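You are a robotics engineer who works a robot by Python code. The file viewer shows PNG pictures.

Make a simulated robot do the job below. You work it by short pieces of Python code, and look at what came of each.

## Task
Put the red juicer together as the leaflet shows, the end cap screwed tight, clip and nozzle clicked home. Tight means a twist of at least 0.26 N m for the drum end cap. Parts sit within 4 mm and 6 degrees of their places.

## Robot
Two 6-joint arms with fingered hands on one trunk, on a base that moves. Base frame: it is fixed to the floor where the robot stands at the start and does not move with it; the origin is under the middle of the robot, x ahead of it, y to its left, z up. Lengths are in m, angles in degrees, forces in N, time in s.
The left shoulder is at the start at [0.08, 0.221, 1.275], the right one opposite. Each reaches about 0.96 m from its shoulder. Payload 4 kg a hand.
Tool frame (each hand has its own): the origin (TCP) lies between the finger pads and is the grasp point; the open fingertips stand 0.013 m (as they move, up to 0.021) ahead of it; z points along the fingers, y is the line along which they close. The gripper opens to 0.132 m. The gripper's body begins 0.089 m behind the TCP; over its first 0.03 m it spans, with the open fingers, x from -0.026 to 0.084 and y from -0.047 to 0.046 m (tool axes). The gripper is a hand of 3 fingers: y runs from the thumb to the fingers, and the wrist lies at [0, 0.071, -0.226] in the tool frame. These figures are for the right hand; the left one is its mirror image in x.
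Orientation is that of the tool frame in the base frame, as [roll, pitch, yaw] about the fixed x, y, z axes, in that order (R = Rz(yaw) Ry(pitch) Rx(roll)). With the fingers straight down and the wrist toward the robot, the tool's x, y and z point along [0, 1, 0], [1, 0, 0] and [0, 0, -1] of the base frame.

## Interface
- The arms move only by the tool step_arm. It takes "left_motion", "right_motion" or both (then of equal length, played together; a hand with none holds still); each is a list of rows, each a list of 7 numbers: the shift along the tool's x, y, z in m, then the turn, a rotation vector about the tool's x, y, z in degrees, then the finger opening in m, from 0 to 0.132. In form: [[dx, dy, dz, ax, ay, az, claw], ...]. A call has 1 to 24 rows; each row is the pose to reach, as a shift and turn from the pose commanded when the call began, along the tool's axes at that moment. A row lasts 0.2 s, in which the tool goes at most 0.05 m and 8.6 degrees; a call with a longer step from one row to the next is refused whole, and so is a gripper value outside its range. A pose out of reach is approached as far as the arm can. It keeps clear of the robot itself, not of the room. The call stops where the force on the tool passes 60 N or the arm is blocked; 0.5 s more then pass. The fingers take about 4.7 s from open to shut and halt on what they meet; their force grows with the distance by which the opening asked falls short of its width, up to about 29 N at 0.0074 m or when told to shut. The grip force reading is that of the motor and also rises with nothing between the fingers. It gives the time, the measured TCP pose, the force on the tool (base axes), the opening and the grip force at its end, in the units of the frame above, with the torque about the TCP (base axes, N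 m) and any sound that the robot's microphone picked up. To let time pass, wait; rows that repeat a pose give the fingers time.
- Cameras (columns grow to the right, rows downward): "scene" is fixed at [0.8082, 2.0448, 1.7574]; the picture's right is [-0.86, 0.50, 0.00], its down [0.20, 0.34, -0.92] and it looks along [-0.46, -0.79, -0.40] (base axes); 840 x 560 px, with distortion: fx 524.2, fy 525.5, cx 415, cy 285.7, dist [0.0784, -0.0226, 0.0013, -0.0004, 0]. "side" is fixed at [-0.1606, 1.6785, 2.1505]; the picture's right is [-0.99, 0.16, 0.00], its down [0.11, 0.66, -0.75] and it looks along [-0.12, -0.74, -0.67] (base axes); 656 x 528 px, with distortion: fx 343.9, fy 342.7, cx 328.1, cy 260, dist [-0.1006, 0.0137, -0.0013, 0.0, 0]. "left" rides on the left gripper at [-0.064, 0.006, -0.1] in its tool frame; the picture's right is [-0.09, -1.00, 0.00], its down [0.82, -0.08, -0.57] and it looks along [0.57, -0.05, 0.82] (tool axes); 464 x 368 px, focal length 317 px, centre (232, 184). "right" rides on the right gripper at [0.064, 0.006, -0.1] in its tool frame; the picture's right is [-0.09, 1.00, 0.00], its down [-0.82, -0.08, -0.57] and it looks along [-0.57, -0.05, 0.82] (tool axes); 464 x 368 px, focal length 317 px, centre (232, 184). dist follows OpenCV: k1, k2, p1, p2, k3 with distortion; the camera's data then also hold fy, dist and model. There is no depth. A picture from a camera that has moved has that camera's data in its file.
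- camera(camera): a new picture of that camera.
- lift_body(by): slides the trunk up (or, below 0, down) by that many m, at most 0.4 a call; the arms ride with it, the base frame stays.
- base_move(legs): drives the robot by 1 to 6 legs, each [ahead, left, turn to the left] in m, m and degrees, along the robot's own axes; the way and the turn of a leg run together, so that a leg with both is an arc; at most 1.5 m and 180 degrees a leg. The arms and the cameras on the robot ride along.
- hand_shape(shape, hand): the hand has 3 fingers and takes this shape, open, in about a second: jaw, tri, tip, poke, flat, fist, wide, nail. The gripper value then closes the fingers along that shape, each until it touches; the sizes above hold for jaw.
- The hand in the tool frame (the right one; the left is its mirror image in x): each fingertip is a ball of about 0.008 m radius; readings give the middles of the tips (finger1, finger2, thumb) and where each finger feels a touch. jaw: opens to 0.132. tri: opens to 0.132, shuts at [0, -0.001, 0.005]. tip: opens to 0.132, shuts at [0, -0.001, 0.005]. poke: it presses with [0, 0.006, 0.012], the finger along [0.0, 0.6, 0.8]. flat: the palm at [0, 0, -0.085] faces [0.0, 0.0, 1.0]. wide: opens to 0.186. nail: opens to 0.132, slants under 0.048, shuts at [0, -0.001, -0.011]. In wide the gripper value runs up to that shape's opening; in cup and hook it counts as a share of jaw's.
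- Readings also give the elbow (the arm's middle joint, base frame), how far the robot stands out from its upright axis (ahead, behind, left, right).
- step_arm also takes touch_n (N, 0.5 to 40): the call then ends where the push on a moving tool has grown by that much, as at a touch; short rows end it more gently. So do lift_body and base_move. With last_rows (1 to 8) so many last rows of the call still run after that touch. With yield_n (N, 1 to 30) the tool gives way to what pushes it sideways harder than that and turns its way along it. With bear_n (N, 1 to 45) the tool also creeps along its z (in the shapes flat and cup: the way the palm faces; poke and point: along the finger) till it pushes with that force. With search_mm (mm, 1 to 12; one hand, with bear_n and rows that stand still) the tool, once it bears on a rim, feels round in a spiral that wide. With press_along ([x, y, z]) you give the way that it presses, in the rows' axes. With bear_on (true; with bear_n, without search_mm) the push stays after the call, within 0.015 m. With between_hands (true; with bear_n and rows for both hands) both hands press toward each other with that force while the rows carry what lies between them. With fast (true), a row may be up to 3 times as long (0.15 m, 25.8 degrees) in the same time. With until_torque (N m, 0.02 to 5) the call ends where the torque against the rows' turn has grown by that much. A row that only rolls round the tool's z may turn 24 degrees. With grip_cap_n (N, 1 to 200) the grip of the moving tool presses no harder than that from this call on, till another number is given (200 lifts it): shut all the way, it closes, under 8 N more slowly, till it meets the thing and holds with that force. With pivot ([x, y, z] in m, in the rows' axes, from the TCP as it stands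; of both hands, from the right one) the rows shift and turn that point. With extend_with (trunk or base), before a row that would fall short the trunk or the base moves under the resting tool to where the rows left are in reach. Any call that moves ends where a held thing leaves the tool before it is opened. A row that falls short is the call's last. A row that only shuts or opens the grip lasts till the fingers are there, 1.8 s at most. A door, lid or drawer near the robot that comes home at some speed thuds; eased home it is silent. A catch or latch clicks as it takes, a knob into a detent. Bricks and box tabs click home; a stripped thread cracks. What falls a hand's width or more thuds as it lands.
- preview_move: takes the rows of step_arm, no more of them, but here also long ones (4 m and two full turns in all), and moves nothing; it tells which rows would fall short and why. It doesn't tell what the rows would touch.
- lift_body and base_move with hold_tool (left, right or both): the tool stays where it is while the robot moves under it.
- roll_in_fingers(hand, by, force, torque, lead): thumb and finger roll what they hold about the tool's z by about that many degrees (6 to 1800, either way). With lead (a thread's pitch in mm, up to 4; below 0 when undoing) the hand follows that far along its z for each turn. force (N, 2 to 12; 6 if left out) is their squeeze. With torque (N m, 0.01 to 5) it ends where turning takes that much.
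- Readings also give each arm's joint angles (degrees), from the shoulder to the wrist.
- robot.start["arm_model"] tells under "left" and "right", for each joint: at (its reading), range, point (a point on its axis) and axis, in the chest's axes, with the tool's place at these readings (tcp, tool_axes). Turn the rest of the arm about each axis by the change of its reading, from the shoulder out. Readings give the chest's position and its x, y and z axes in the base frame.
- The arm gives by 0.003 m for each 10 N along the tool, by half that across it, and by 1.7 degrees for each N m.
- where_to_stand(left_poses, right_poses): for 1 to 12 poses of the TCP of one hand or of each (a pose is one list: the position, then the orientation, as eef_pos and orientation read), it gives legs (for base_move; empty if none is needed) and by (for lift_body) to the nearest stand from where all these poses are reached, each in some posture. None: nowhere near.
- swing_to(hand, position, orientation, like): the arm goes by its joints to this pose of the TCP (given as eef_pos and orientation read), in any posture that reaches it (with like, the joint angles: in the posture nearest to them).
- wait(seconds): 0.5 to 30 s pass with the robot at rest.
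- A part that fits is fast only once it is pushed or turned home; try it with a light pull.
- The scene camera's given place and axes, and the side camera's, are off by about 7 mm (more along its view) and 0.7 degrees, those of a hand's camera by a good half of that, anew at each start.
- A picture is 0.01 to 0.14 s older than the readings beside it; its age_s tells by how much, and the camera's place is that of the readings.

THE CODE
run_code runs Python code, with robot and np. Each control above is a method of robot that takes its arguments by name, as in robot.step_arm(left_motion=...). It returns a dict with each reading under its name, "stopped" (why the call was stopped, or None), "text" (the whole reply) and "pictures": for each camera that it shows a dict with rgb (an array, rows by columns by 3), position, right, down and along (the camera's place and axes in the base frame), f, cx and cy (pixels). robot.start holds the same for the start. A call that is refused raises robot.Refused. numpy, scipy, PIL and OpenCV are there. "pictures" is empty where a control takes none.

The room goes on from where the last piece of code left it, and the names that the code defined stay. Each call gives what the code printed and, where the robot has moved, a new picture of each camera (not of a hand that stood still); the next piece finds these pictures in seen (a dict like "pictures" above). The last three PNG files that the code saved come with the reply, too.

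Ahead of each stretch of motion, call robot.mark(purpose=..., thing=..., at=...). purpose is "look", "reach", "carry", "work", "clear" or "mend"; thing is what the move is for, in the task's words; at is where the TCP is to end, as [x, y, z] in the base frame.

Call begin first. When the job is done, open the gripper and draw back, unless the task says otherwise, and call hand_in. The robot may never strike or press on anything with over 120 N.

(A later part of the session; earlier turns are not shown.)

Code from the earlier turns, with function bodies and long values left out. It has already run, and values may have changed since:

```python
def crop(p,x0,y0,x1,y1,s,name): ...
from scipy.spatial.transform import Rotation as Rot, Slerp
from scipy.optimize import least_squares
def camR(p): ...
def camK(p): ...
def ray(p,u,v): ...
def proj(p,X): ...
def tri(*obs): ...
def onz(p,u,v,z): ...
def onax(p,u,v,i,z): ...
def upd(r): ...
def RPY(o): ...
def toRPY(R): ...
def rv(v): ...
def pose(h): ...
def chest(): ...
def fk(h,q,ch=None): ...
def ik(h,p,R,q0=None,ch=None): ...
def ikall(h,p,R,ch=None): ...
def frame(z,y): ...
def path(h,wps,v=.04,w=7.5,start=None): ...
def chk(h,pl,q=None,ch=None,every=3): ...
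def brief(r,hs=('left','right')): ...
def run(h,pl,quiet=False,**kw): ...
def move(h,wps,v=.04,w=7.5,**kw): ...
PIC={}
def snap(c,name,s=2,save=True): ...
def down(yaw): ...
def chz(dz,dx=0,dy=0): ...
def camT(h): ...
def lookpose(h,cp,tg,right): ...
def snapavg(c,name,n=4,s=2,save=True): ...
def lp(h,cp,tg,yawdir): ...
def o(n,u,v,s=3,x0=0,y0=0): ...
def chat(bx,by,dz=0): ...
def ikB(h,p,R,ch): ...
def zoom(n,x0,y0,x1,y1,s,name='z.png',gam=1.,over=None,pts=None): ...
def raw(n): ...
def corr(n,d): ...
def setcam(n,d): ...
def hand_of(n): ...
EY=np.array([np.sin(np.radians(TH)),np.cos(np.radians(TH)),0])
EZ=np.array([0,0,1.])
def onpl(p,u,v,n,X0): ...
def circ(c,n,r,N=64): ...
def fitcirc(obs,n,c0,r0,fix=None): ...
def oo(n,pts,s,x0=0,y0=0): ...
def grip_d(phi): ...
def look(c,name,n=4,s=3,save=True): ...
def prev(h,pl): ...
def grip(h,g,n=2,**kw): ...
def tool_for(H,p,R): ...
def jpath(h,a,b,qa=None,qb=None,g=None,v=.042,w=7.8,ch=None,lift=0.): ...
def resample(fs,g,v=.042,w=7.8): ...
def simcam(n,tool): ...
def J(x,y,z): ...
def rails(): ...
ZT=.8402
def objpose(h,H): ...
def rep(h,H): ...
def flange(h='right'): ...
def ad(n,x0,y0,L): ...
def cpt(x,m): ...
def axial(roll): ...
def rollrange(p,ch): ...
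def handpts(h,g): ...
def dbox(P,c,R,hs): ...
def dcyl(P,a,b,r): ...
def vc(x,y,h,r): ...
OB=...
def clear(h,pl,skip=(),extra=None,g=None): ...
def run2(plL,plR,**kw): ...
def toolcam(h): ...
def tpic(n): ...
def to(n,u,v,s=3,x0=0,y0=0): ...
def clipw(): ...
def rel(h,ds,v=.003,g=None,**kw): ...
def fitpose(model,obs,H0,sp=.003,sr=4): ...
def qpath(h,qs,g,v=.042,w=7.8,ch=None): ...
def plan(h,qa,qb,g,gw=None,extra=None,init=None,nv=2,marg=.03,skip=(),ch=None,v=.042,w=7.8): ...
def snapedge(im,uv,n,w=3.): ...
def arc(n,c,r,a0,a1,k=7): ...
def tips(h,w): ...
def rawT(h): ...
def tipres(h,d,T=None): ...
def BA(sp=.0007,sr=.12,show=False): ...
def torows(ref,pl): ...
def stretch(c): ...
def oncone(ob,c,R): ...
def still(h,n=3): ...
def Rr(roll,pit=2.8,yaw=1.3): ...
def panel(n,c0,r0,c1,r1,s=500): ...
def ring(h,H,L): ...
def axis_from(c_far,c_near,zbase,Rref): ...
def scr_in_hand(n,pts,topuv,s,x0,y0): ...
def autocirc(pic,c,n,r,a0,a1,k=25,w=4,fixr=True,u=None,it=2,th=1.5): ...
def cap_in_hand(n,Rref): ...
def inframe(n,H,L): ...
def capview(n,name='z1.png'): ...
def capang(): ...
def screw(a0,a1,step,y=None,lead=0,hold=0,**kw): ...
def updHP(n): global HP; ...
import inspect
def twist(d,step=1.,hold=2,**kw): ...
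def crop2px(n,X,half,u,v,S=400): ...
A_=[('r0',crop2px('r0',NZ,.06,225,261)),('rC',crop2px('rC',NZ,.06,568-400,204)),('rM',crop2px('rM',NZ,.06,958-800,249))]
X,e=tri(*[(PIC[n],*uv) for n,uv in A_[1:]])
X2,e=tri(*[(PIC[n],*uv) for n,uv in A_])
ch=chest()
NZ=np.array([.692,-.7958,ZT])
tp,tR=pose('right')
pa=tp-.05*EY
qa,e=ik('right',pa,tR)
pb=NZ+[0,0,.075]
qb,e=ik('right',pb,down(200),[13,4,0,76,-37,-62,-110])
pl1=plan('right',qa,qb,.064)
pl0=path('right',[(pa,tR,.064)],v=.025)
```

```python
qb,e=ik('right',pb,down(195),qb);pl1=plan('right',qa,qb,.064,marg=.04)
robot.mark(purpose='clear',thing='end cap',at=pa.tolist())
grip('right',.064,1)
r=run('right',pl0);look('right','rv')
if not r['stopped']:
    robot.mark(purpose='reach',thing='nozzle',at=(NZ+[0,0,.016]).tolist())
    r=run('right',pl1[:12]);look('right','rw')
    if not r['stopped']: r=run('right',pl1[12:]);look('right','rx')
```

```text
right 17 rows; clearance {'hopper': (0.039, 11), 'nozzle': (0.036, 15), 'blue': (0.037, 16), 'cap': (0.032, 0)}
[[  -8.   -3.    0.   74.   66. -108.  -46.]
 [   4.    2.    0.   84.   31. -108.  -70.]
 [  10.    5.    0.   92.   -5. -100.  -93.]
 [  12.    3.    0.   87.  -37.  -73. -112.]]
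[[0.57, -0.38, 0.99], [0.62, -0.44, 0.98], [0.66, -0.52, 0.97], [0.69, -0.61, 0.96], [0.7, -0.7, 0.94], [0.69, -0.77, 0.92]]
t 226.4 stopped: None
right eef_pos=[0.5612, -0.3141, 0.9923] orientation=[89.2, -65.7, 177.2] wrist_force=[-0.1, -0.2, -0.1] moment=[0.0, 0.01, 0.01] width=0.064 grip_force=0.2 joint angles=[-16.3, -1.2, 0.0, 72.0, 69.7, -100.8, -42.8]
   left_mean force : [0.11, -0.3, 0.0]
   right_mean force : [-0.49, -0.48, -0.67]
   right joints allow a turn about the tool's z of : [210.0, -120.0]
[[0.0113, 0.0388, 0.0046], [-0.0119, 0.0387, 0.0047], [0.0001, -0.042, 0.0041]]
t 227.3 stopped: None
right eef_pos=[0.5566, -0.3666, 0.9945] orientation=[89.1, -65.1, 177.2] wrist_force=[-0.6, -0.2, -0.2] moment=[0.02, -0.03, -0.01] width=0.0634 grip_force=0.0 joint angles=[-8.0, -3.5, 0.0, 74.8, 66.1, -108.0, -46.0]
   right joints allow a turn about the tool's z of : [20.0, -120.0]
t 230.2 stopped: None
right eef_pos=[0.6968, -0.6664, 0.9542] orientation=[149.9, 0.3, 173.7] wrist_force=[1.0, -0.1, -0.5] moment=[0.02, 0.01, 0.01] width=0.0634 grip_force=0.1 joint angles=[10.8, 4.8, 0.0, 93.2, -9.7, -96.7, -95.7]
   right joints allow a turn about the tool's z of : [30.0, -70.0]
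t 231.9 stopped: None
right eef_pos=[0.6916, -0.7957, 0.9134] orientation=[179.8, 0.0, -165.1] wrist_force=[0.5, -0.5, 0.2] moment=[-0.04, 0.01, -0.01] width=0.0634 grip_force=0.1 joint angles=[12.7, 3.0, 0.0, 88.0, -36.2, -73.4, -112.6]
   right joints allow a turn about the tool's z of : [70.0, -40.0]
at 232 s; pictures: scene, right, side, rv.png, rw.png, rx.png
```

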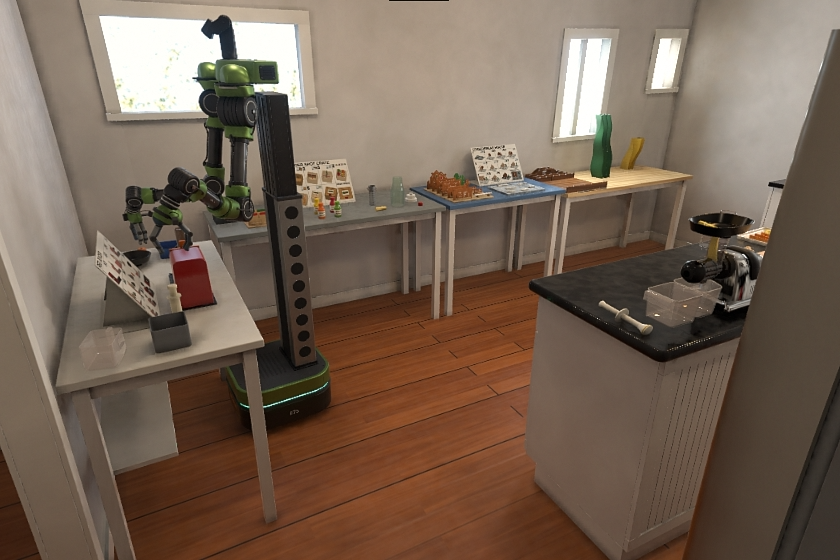

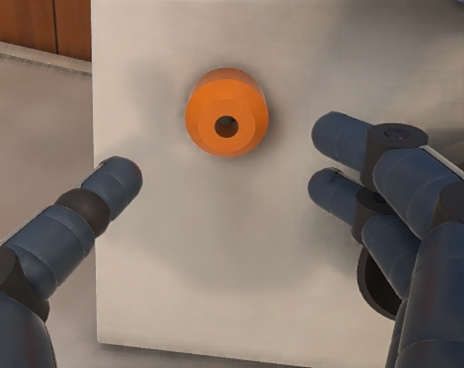

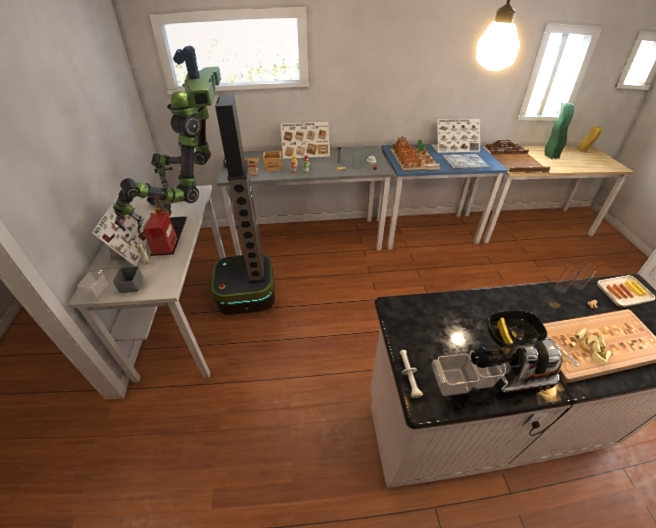

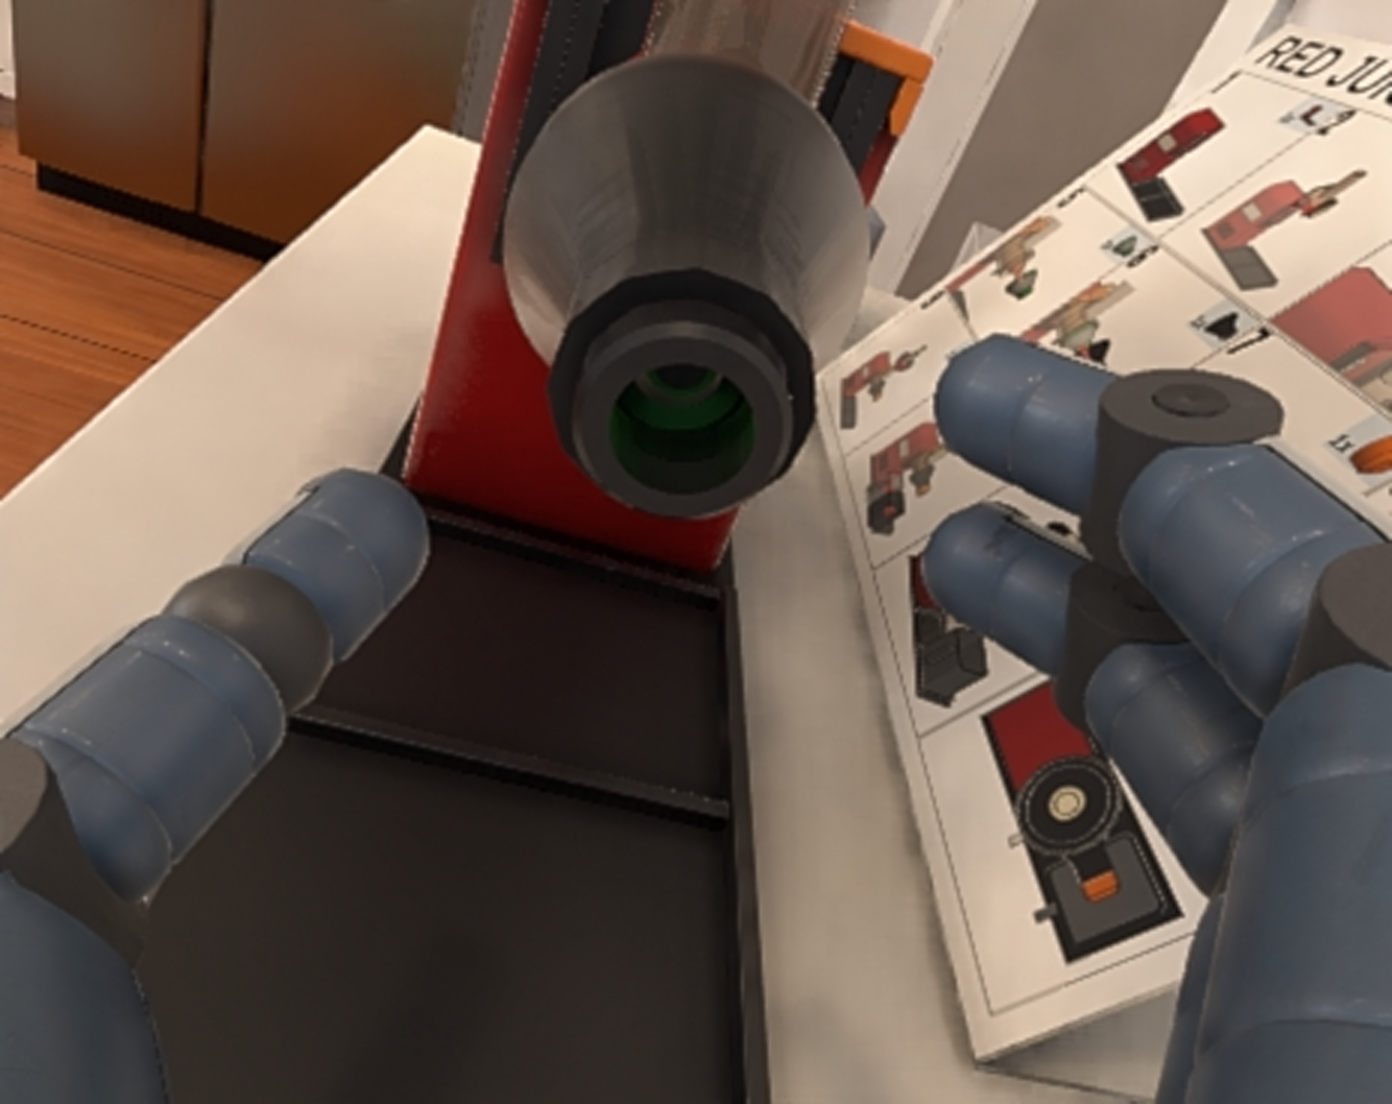

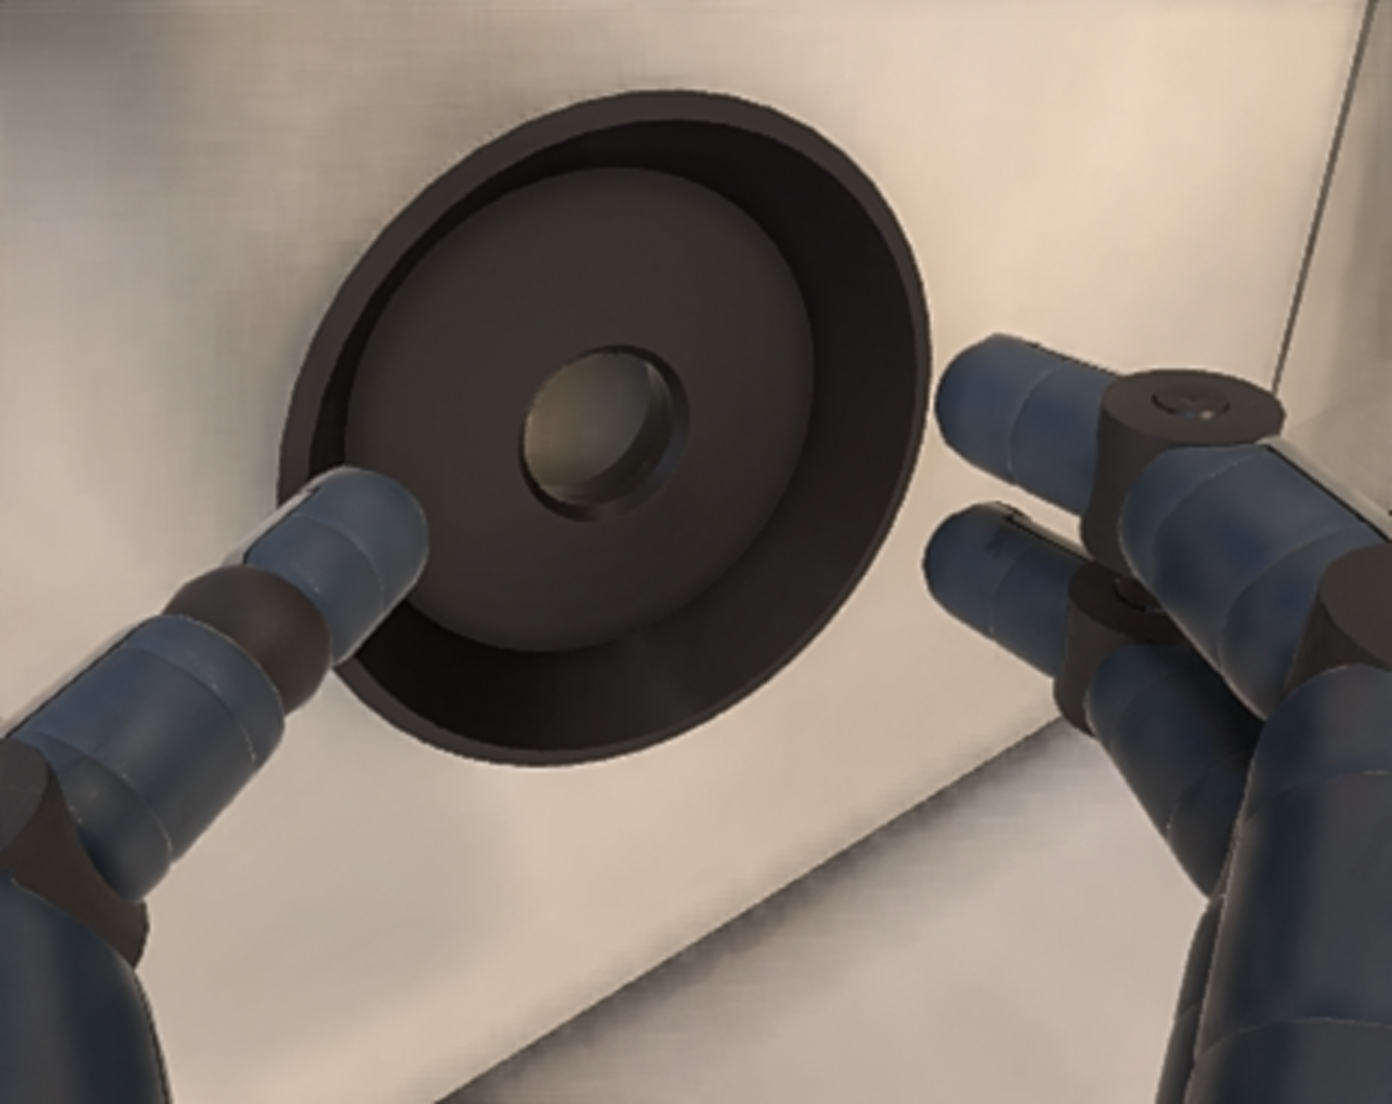

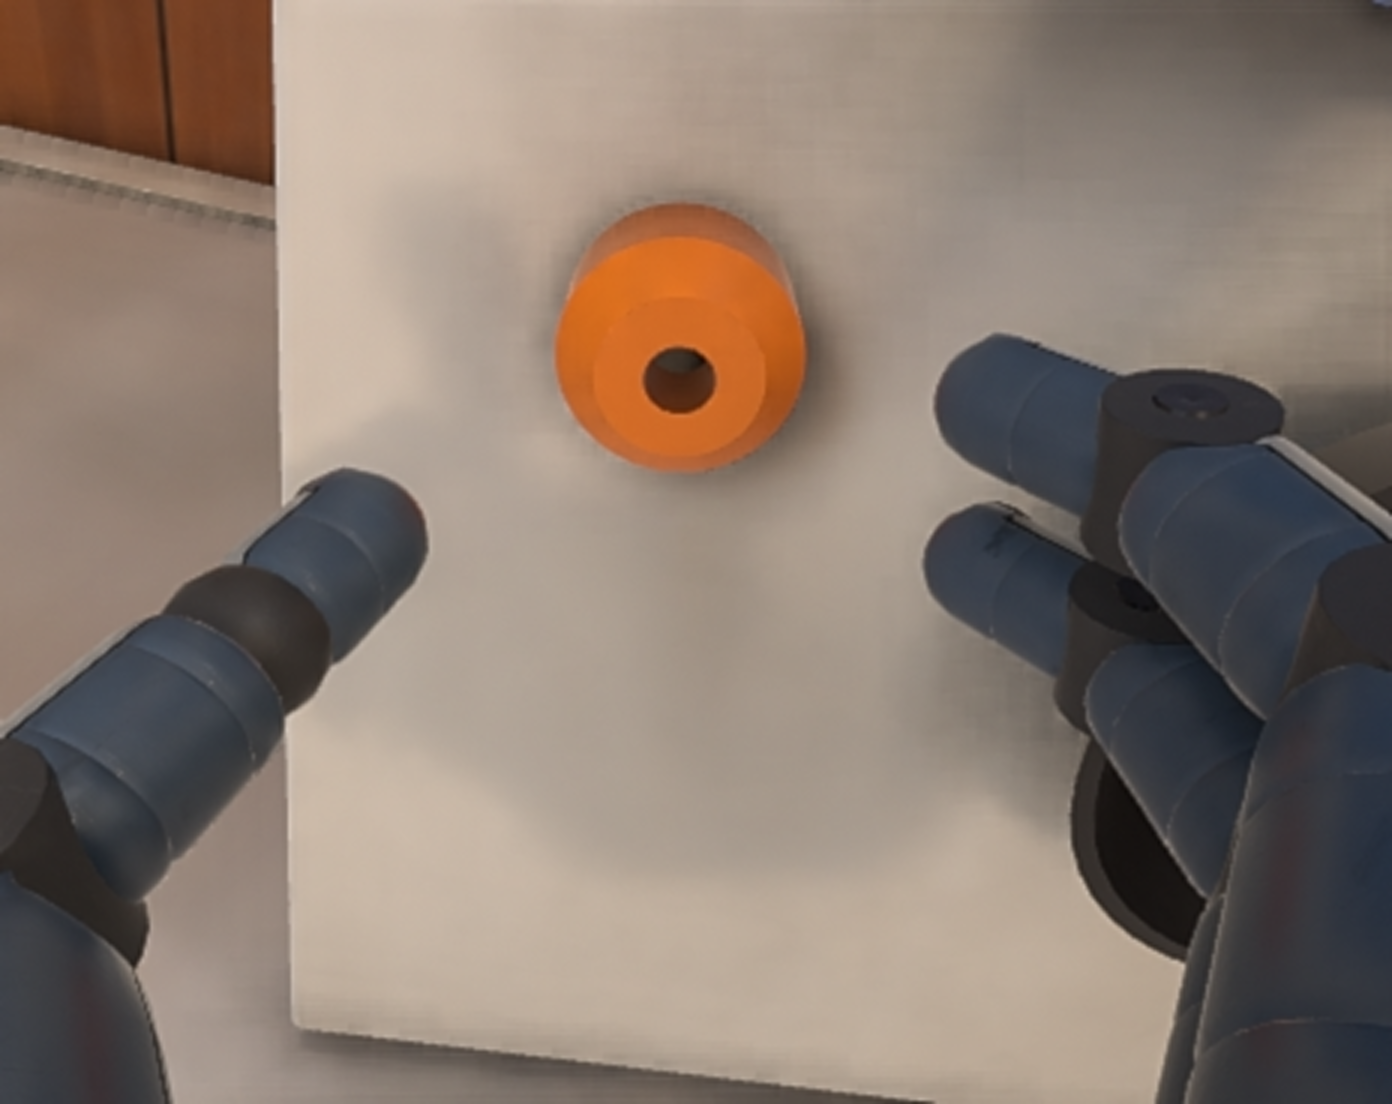

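```python
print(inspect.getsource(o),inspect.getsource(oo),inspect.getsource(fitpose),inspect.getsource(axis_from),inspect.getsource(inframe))
p=PIC['rx'];cam=np.array(p['position'])
cb=autocirc(p,NZ+[-.001,0,0],EZ,.021,135,255,fixr=False);print('base',cb)
cs=autocirc(p,onz(p,226.5,117.5,ZT+.017),EZ,.021,0,350,fixr=False);print('shoulder',cs)
ct=autocirc(p,onz(p,226,126.3,ZT+.026),EZ,.0055,0,350,fixr=False,w=3);print('hole',ct)
cf=autocirc(p,ct[0],EZ,.0135,0,350,fixr=False,w=3,th=.5);print('face',cf)
# the base circle has the shoulder's radius and axis
for hs in (.014,.015,.016,.017,.018,.019):
    k=(ZT+hs-cam[2])/(cs[0][2]-cam[2]);c=cam+(cs[0]-cam)*k;r_=cs[1]*k
    b=autocirc(p,[c[0],c[1],ZT],EZ,r_,135,255);k2=((c-cam)[:2]@(ct[0]-cam)[:2])/((ct[0]-cam)[:2]@(ct[0]-cam)[:2])
    print(hs,c,r_,b[0]-[c[0],c[1],ZT],'top',(cam+(ct[0]-cam)*k2)[2]-ZT,ct[1]*k2,cf[1]*k2)
zoom('rx',170,55,290,175,8,'z1.png',1,over=[circ(c[0],EZ,c[1]) for c in(cb,cs,ct,cf)])
```

```text
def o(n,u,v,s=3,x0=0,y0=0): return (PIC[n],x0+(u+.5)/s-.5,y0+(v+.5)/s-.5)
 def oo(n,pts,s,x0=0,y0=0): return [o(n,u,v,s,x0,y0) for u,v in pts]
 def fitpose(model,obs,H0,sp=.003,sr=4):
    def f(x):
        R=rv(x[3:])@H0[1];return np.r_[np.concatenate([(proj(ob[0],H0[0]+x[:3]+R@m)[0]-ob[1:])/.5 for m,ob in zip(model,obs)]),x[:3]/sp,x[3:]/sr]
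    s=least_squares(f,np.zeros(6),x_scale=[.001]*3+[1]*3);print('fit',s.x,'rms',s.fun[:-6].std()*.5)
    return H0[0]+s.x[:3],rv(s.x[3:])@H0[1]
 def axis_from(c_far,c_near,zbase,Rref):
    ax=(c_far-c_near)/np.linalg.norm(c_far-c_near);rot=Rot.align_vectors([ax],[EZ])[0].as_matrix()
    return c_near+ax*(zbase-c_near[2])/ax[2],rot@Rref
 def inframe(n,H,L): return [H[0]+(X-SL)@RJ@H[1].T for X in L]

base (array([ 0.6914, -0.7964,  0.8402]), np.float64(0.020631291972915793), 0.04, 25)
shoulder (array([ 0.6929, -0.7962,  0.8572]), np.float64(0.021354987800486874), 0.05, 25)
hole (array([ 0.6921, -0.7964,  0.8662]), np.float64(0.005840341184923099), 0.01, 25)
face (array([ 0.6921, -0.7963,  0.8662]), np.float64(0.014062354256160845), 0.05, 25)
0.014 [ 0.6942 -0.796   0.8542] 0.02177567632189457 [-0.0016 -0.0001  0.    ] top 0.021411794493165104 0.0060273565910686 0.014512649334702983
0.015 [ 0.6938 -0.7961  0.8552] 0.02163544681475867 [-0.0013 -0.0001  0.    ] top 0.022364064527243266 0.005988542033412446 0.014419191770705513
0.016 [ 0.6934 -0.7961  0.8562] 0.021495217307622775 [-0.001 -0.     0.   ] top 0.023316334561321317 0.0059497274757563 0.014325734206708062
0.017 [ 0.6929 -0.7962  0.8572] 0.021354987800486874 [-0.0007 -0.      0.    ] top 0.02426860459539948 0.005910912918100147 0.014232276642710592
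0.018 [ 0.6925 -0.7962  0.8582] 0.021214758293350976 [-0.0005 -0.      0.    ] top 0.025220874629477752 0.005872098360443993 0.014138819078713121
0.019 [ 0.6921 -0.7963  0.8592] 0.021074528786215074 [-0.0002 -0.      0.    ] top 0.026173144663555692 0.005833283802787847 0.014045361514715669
at 232 s; pictures: z1.png
```

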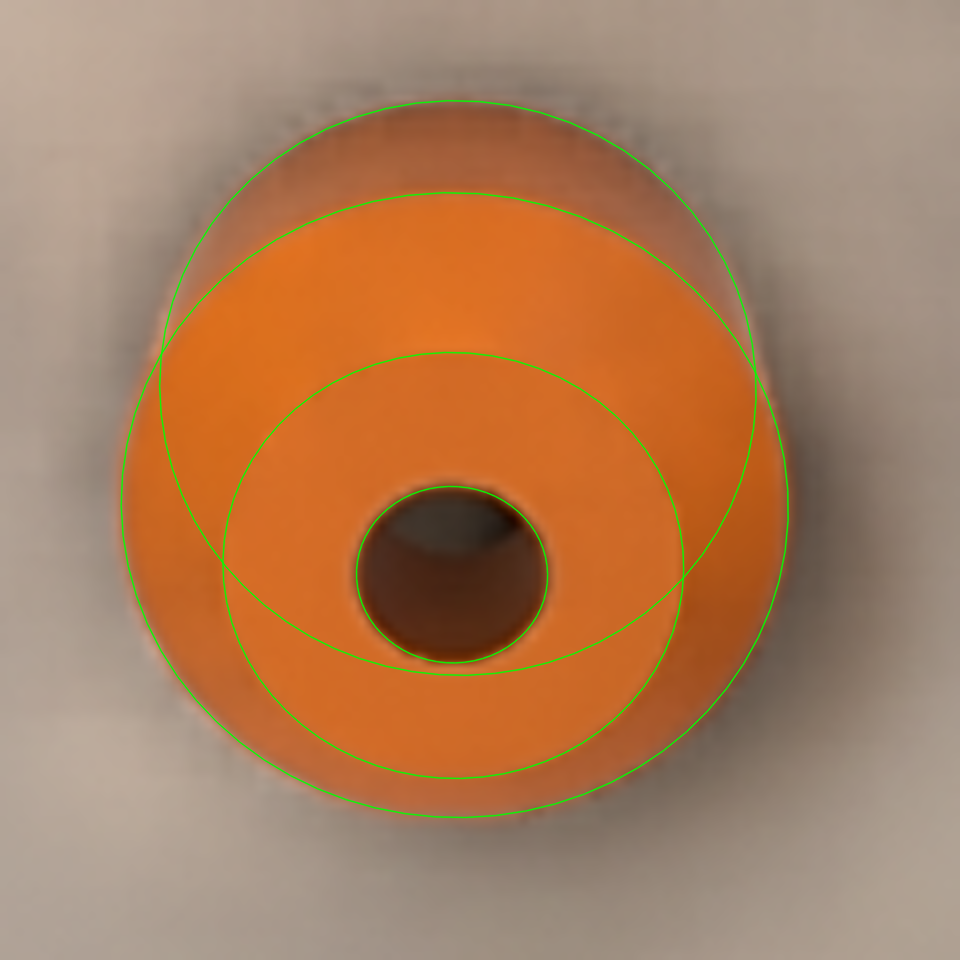

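```python
NZ=np.array([.6917,-.7963,ZT]);R=down(195);pg=NZ+[0,0,.0175]-R@[0,.0005,0]
robot.mark(purpose='reach',thing='nozzle',at=pg.tolist())
r=move('right',[(pg+[0,0,.015],R,.056,.022),(pg,R,.056,.008)])
look('right','ry',save=False)
tp,tR=pose('right');print(tp-pg)
p=tpic('ry');c=autocirc(p,tR.T@(NZ+[0,0,.020]-tp),EZ,.0209,0,350,fixr=False);print(c)
c2=autocirc(p,tR.T@(NZ+[0,0,.027]-tp),EZ,.0058,0,350,fixr=False);print(c2)
zoom(p,120,90,340,280,5,'z1.png',1,over=[circ(k[0],EZ,k[1]) for k in(c,c2)])
```

```text
t 233.1 stopped: None
right eef_pos=[0.6937, -0.7986, 0.8575] orientation=[-179.8, 0.2, -165.1] wrist_force=[0.7, 0.1, 0.4] moment=[0.01, 0.01, -0.02] width=0.0557 grip_force=0.0 joint angles=[12.8, 4.8, 0.0, 76.3, -38.7, -65.3, -105.9]
   right joints allow a turn about the tool's z of : [300.0, -50.0]
[ 0.0019 -0.0018 -0.0002]
(array([ 0.0007,  0.0011, -0.0027]), np.float64(0.020905746865429634), 0.1, 25)
(array([ 0.0004,  0.0011, -0.0097]), np.float64(0.005857475283472845), 0.03, 25)
at 233 s; pictures: scene, right, side, z1.png
```

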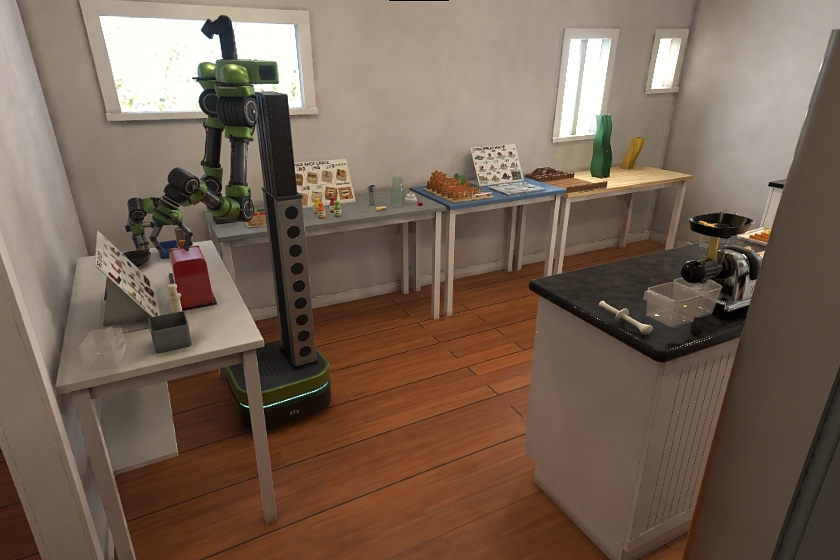

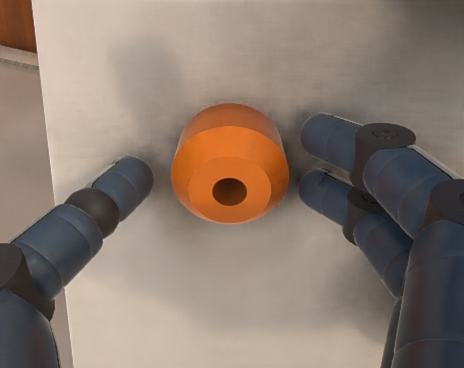

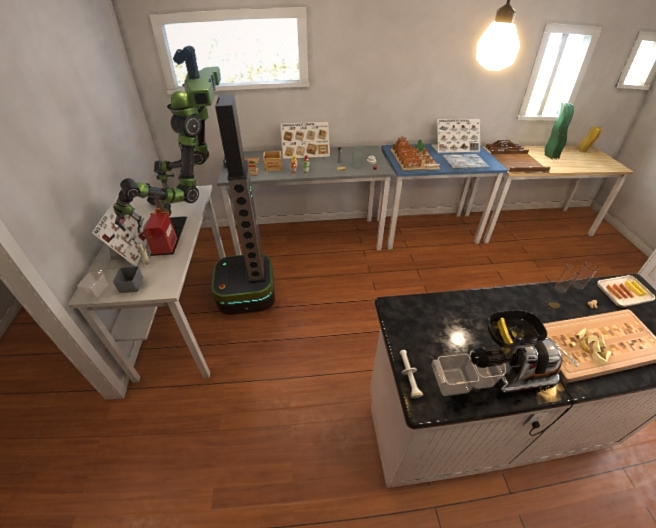

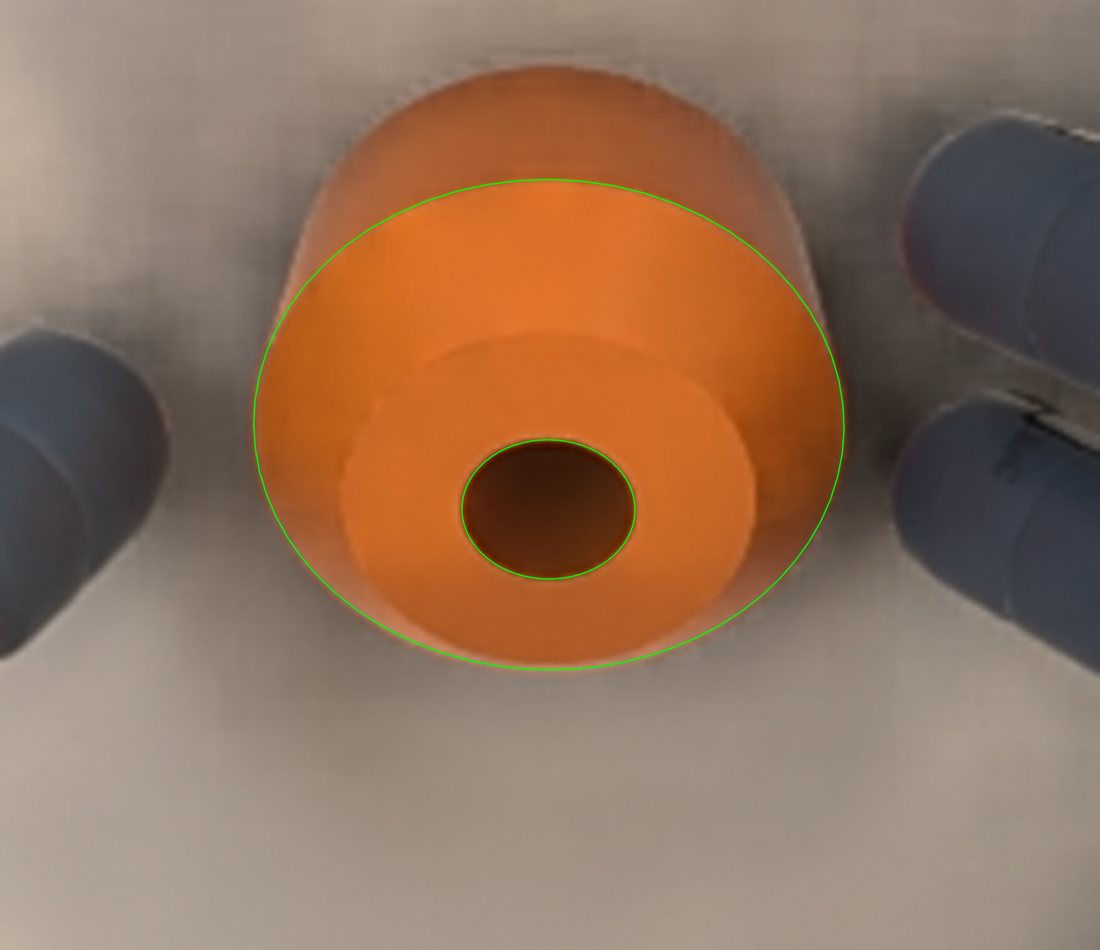

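```python
nz_ref=(c,c2,autocirc(p,tR.T@(NZ-tp),EZ,.0209,-60,60))
print(nz_ref[2])
grip('right',0.,3);look('right','rz',save=False)
def nozfit(n,H0=None,show='z1.png'):
    # joint fit of the nozzle's circles (base arc, shoulder, face, hole) in the tool frame; returns base centre and axis
    p=tpic(n);c0,a0=H0 if H0 is not None else (np.array([0,.0007,.0173]),EZ.copy())
    C=[(0,.0209,-60,60),(-.020,.0209,0,350),(-.0268,.00586,0,350),(-.0268,.0140,0,350)]
    for it in range(3):
        ob=[];u=np.cross([0,1,0],a0);u/=np.linalg.norm(u);v=np.cross(a0,u)
        for z,r_,b0,b1 in C:
            for a_ in np.radians(np.linspace(b0,b1,24)):
                d=u*np.cos(a_)+v*np.sin(a_);t=np.cross(a0,d);X=c0+z*a0+r_*d;p0,p1=proj(p,[X,X+.001*t]);tg=p1-p0
                uv,g=snapedge(p['rgb'],p0,np.array([tg[1],-tg[0]]),4 if it==0 else 2)
                if g>1.5: ob.append((uv,z,r_))
        def f(x):
            a=np.array([x[3],x[4],1.]);a/=np.linalg.norm(a)
            return [(np.linalg.norm(onpl(p,*uv,a,x[:3]+z*a)-x[:3]-z*a)-r_)*1000 for uv,z,r_ in ob]
        s=least_squares(f,np.r_[c0,a0[:2]/a0[2]],x_scale=[.001]*3+[.02]*2,loss='soft_l1',f_scale=.1)
        c0=s.x[:3];a0=np.array([s.x[3],s.x[4],1.]);a0/=np.linalg.norm(a0)
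    print('nozzle base',c0,'tilt',np.degrees(a0[:2]),'res',np.median(np.abs(s.fun)),len(ob))
    if show: zoom(p,120,60,340,280,5,show,1,over=[circ(c0+z*a0,a0,r_) for z,r_,_,_ in C])
    return c0,a0
HN0=nozfit('ry',show=None);HN=nozfit('rz')
tp,tR=pose('right');pa=tp+[0,0,.05];qa,e=ik('right',pa,tR)
pb=J(.0003,-.174-.0173-.02,-.003);qb,e=ik('right',pb,axial(-115),[-14,-19,0,94,58,-49,-117]);print(qb,e)
OB.pop('nozzle',None)
pl1=plan('right',qa,qb,0.,gw=.04,extra=np.array([[0,0,.007,.024]]),marg=.04);pl0=path('right',[(pa,tR,0.)],v=.017)
chk('right',pl0+pl1)
```

```text
(array([0.0005, 0.0011, 0.0173]), 0.0209, 0.06, 25)
t 235.0 stopped: None
right eef_pos=[0.6937, -0.7982, 0.858] orientation=[-179.8, 0.1, -165.0] wrist_force=[-0.2, -1.2, 3.0] moment=[0.04, 0.07, 0.05] width=0.0339 grip_force=29.1 joint angles=[12.8, 4.8, 0.0, 76.5, -38.7, -65.4, -106.1]
   left_mean force : [-0.12, 0.02, -0.16]
   right_mean force : [0.11, 0.01, 0.55]
   right_touch : [[0.0089, 0.0209, 0.0063], [-0.01, 0.0199, 0.0056], [-0.001, -0.0179, 0.0042]]
   right joints allow a turn about the tool's z of : [300.0, -50.0]
[[0.0123, 0.0242, 0.0042], [-0.0117, 0.0244, 0.0044], [-0.0002, -0.0243, 0.0025]]
nozzle base [0.0006 0.0012 0.017 ] tilt [0.2786 0.1639] res 0.040980477781483136 96
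nozzle base [-0.0001  0.0006  0.0169] tilt [-0.6418 -2.2247] res 0.03923861731934021 96
[ -10.996   -18.6188    0.       94.2706   56.1227  -54.3936 -113.275 ] 3.78191122104787e-13
right 13 rows; clearance {'table': (0.052, 0), 'hopper': (0.041, 2), 'blue': (0.049, 0), 'cap': (0.006, 12)}
[[  13.    4.    0.   86.  -37.  -72. -111.]
 [  12.   -5.    0.  103.   -9.  -72. -115.]
 [   4.  -13.    0.  100.   24.  -64. -114.]
 [ -11.  -19.    0.   94.   56.  -54. -113.]]
[[0.7, -0.77, 0.92], [0.69, -0.68, 0.96], [0.66, -0.57, 0.95], [0.61, -0.46, 0.96], [0.56, -0.37, 0.99]]
0 [ 0.694 -0.798  0.875] [  13.    5.    0.   79.  -38.  -68. -108.] err0.0 dq3 elb [ 0.35 -0.66  1.17] wr [ 0.67 -0.73  1.1 ]
3 [ 0.697 -0.772  0.923] [  13.    2.    0.   92.  -30.  -73. -113.] err0.0 dq7 elb [ 0.33 -0.65  1.17] wr [ 0.66 -0.73  1.15]
6 [ 0.694 -0.676  0.957] [  12.   -5.    0.  103.   -8.  -72. -115.] err0.0 dq7 elb [ 0.29 -0.64  1.17] wr [ 0.62 -0.71  1.18]
9 [ 0.662 -0.566  0.953] [   8.  -11.    0.  103.   12.  -67. -115.] err0.0 dq7 elb [ 0.25 -0.64  1.17] wr [ 0.59 -0.68  1.14]
12 [ 0.614 -0.459  0.961] [   0.  -15.    0.   98.   34.  -61. -114.] err0.0 dq7 elb [ 0.22 -0.64  1.17] wr [ 0.55 -0.64  1.1 ]
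15 [ 0.557 -0.373  0.993] [ -11.  -19.    0.   94.   56.  -54. -113.] err0.0 dq8 elb [ 0.2  -0.66  1.18] wr [ 0.51 -0.6   1.06]
at 235 s; pictures: scene, right, side, z1.png
```

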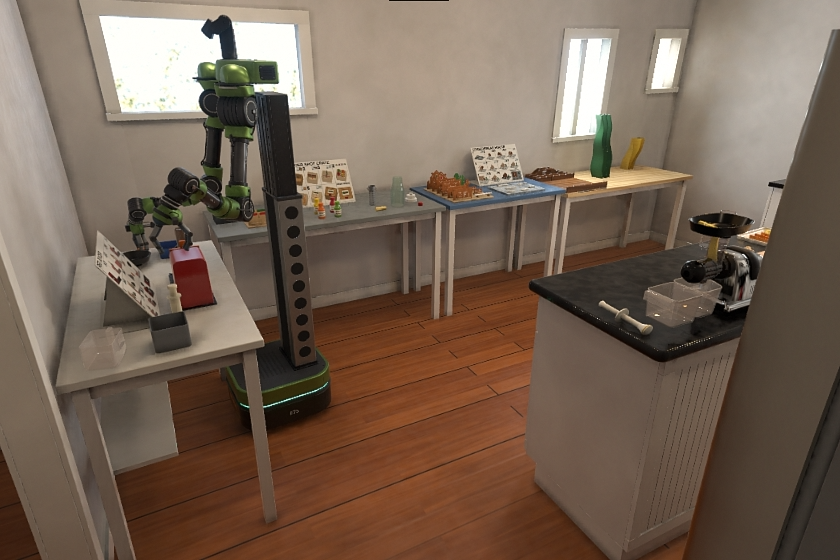

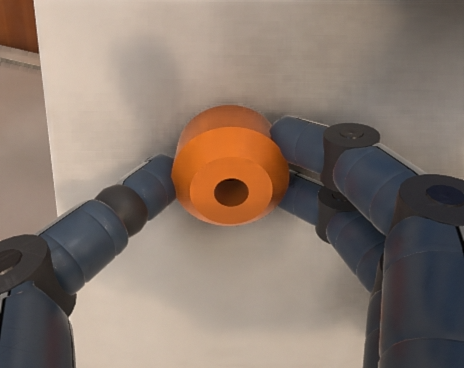

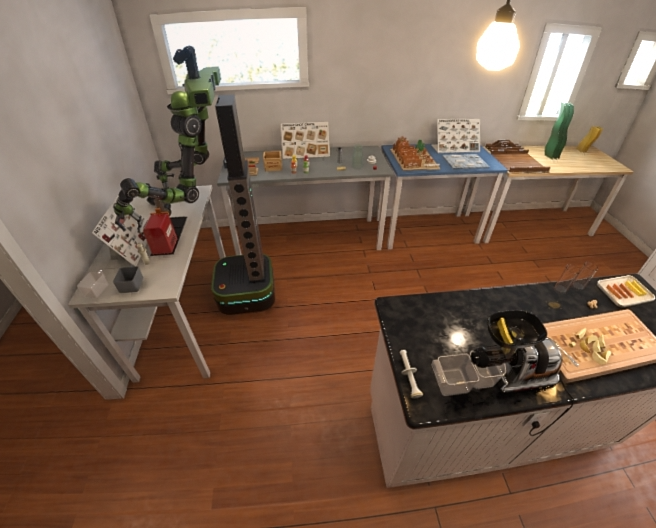

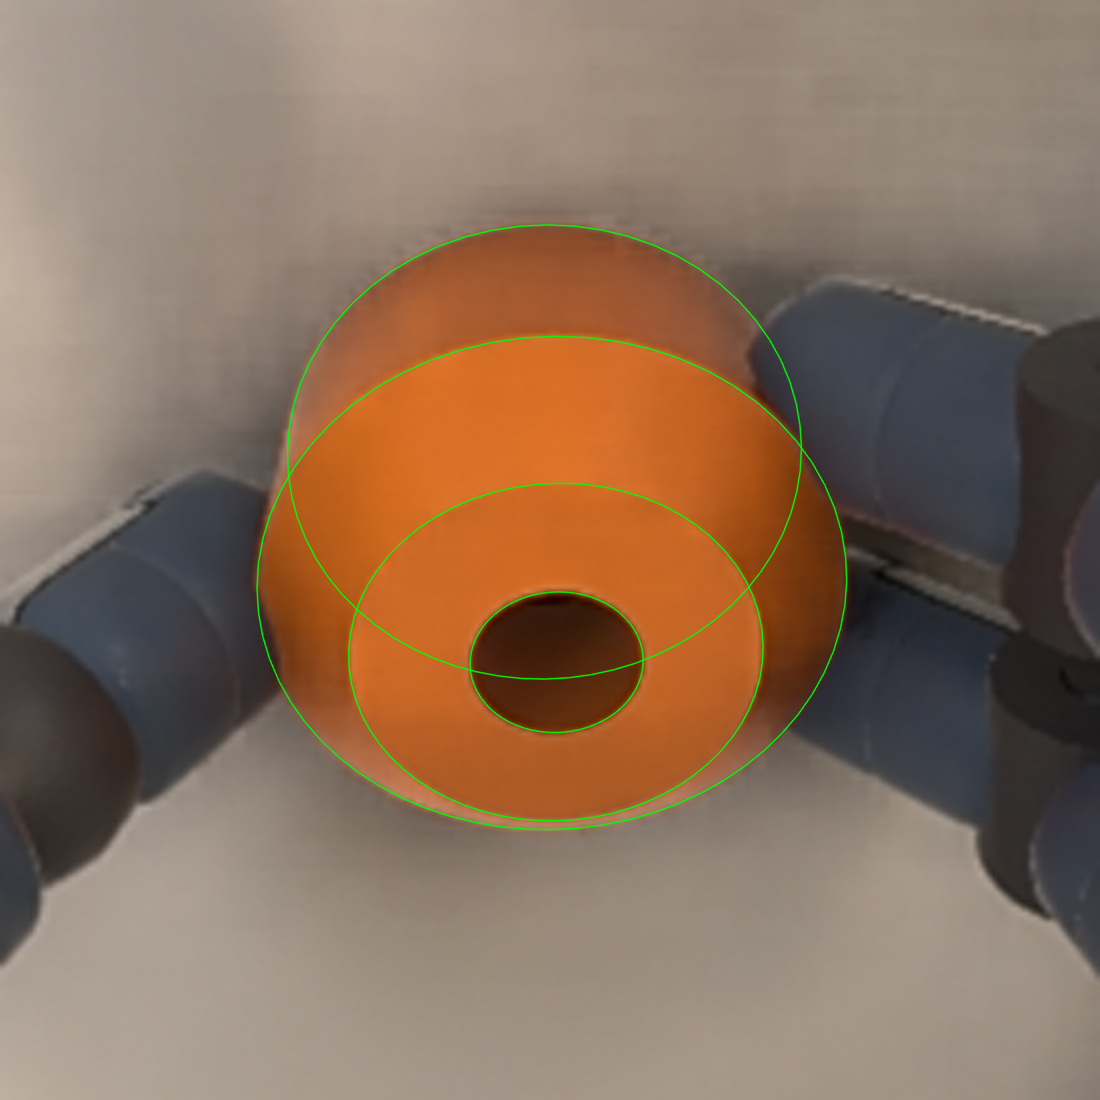

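```python
def noz_tool(H,X,roll=-115):
    R=axial(roll)@Rot.align_vectors([EZ],[H[1]])[0].as_matrix();return np.array(X)-R@H[0],R
pb,Rb=noz_tool(HN,J(.0003,-.174-.028,-.003));qb,e=ik('right',pb,Rb,qb)
pl1=plan('right',qa,qb,0.,gw=.04,extra=np.array([[0,0,.007,.024]]),marg=.04)
robot.mark(purpose='carry',thing='nozzle',at=J(0,-.182,-.003).tolist())
pl=pl0+pl1[:-1]+path('right',[(pb,Rb,0.)],v=.022,start=pl1[-2][:2])
r=run('right',pl);look('right','r2a');HN=nozfit('r2a',HN)
```

```text
right 13 rows; clearance {'table': (0.052, 0), 'hopper': (0.041, 7), 'blue': (0.048, 0), 'cap': (0.014, 12)}
[[  13.    4.    0.   86.  -37.  -72. -111.]
 [  13.   -5.    0.  103.   -7.  -72. -116.]
 [   6.  -13.    0.   99.   27.  -65. -117.]
 [  -8.  -18.    0.   92.   59.  -57. -118.]]
[[0.7, -0.77, 0.92], [0.69, -0.68, 0.96], [0.66, -0.57, 0.95], [0.61, -0.47, 0.96], [0.56, -0.38, 0.99]]
t 239.0 stopped: None
right eef_pos=[0.5568, -0.378, 0.9903] orientation=[88.3, 25.0, 177.8] wrist_force=[-0.4, 0.1, -0.2] moment=[0.02, -0.07, 0.03] width=0.0339 grip_force=29.2 joint angles=[-8.4, -18.1, 0.0, 92.7, 59.1, -57.5, -117.8]
   right_touch : [[0.0087, 0.0198, 0.0066], [-0.0105, 0.0189, 0.0053], [-0.0008, -0.0192, 0.0043]]
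   right joints allow a turn about the tool's z of : [100.0, -30.0]
nozzle base [-0.0007  0.0005  0.017 ] tilt [-3.0268 -2.163 ] res 0.044022349756997134 96
at 239 s; pictures: scene, right, side, r2a.png, z1.png
```

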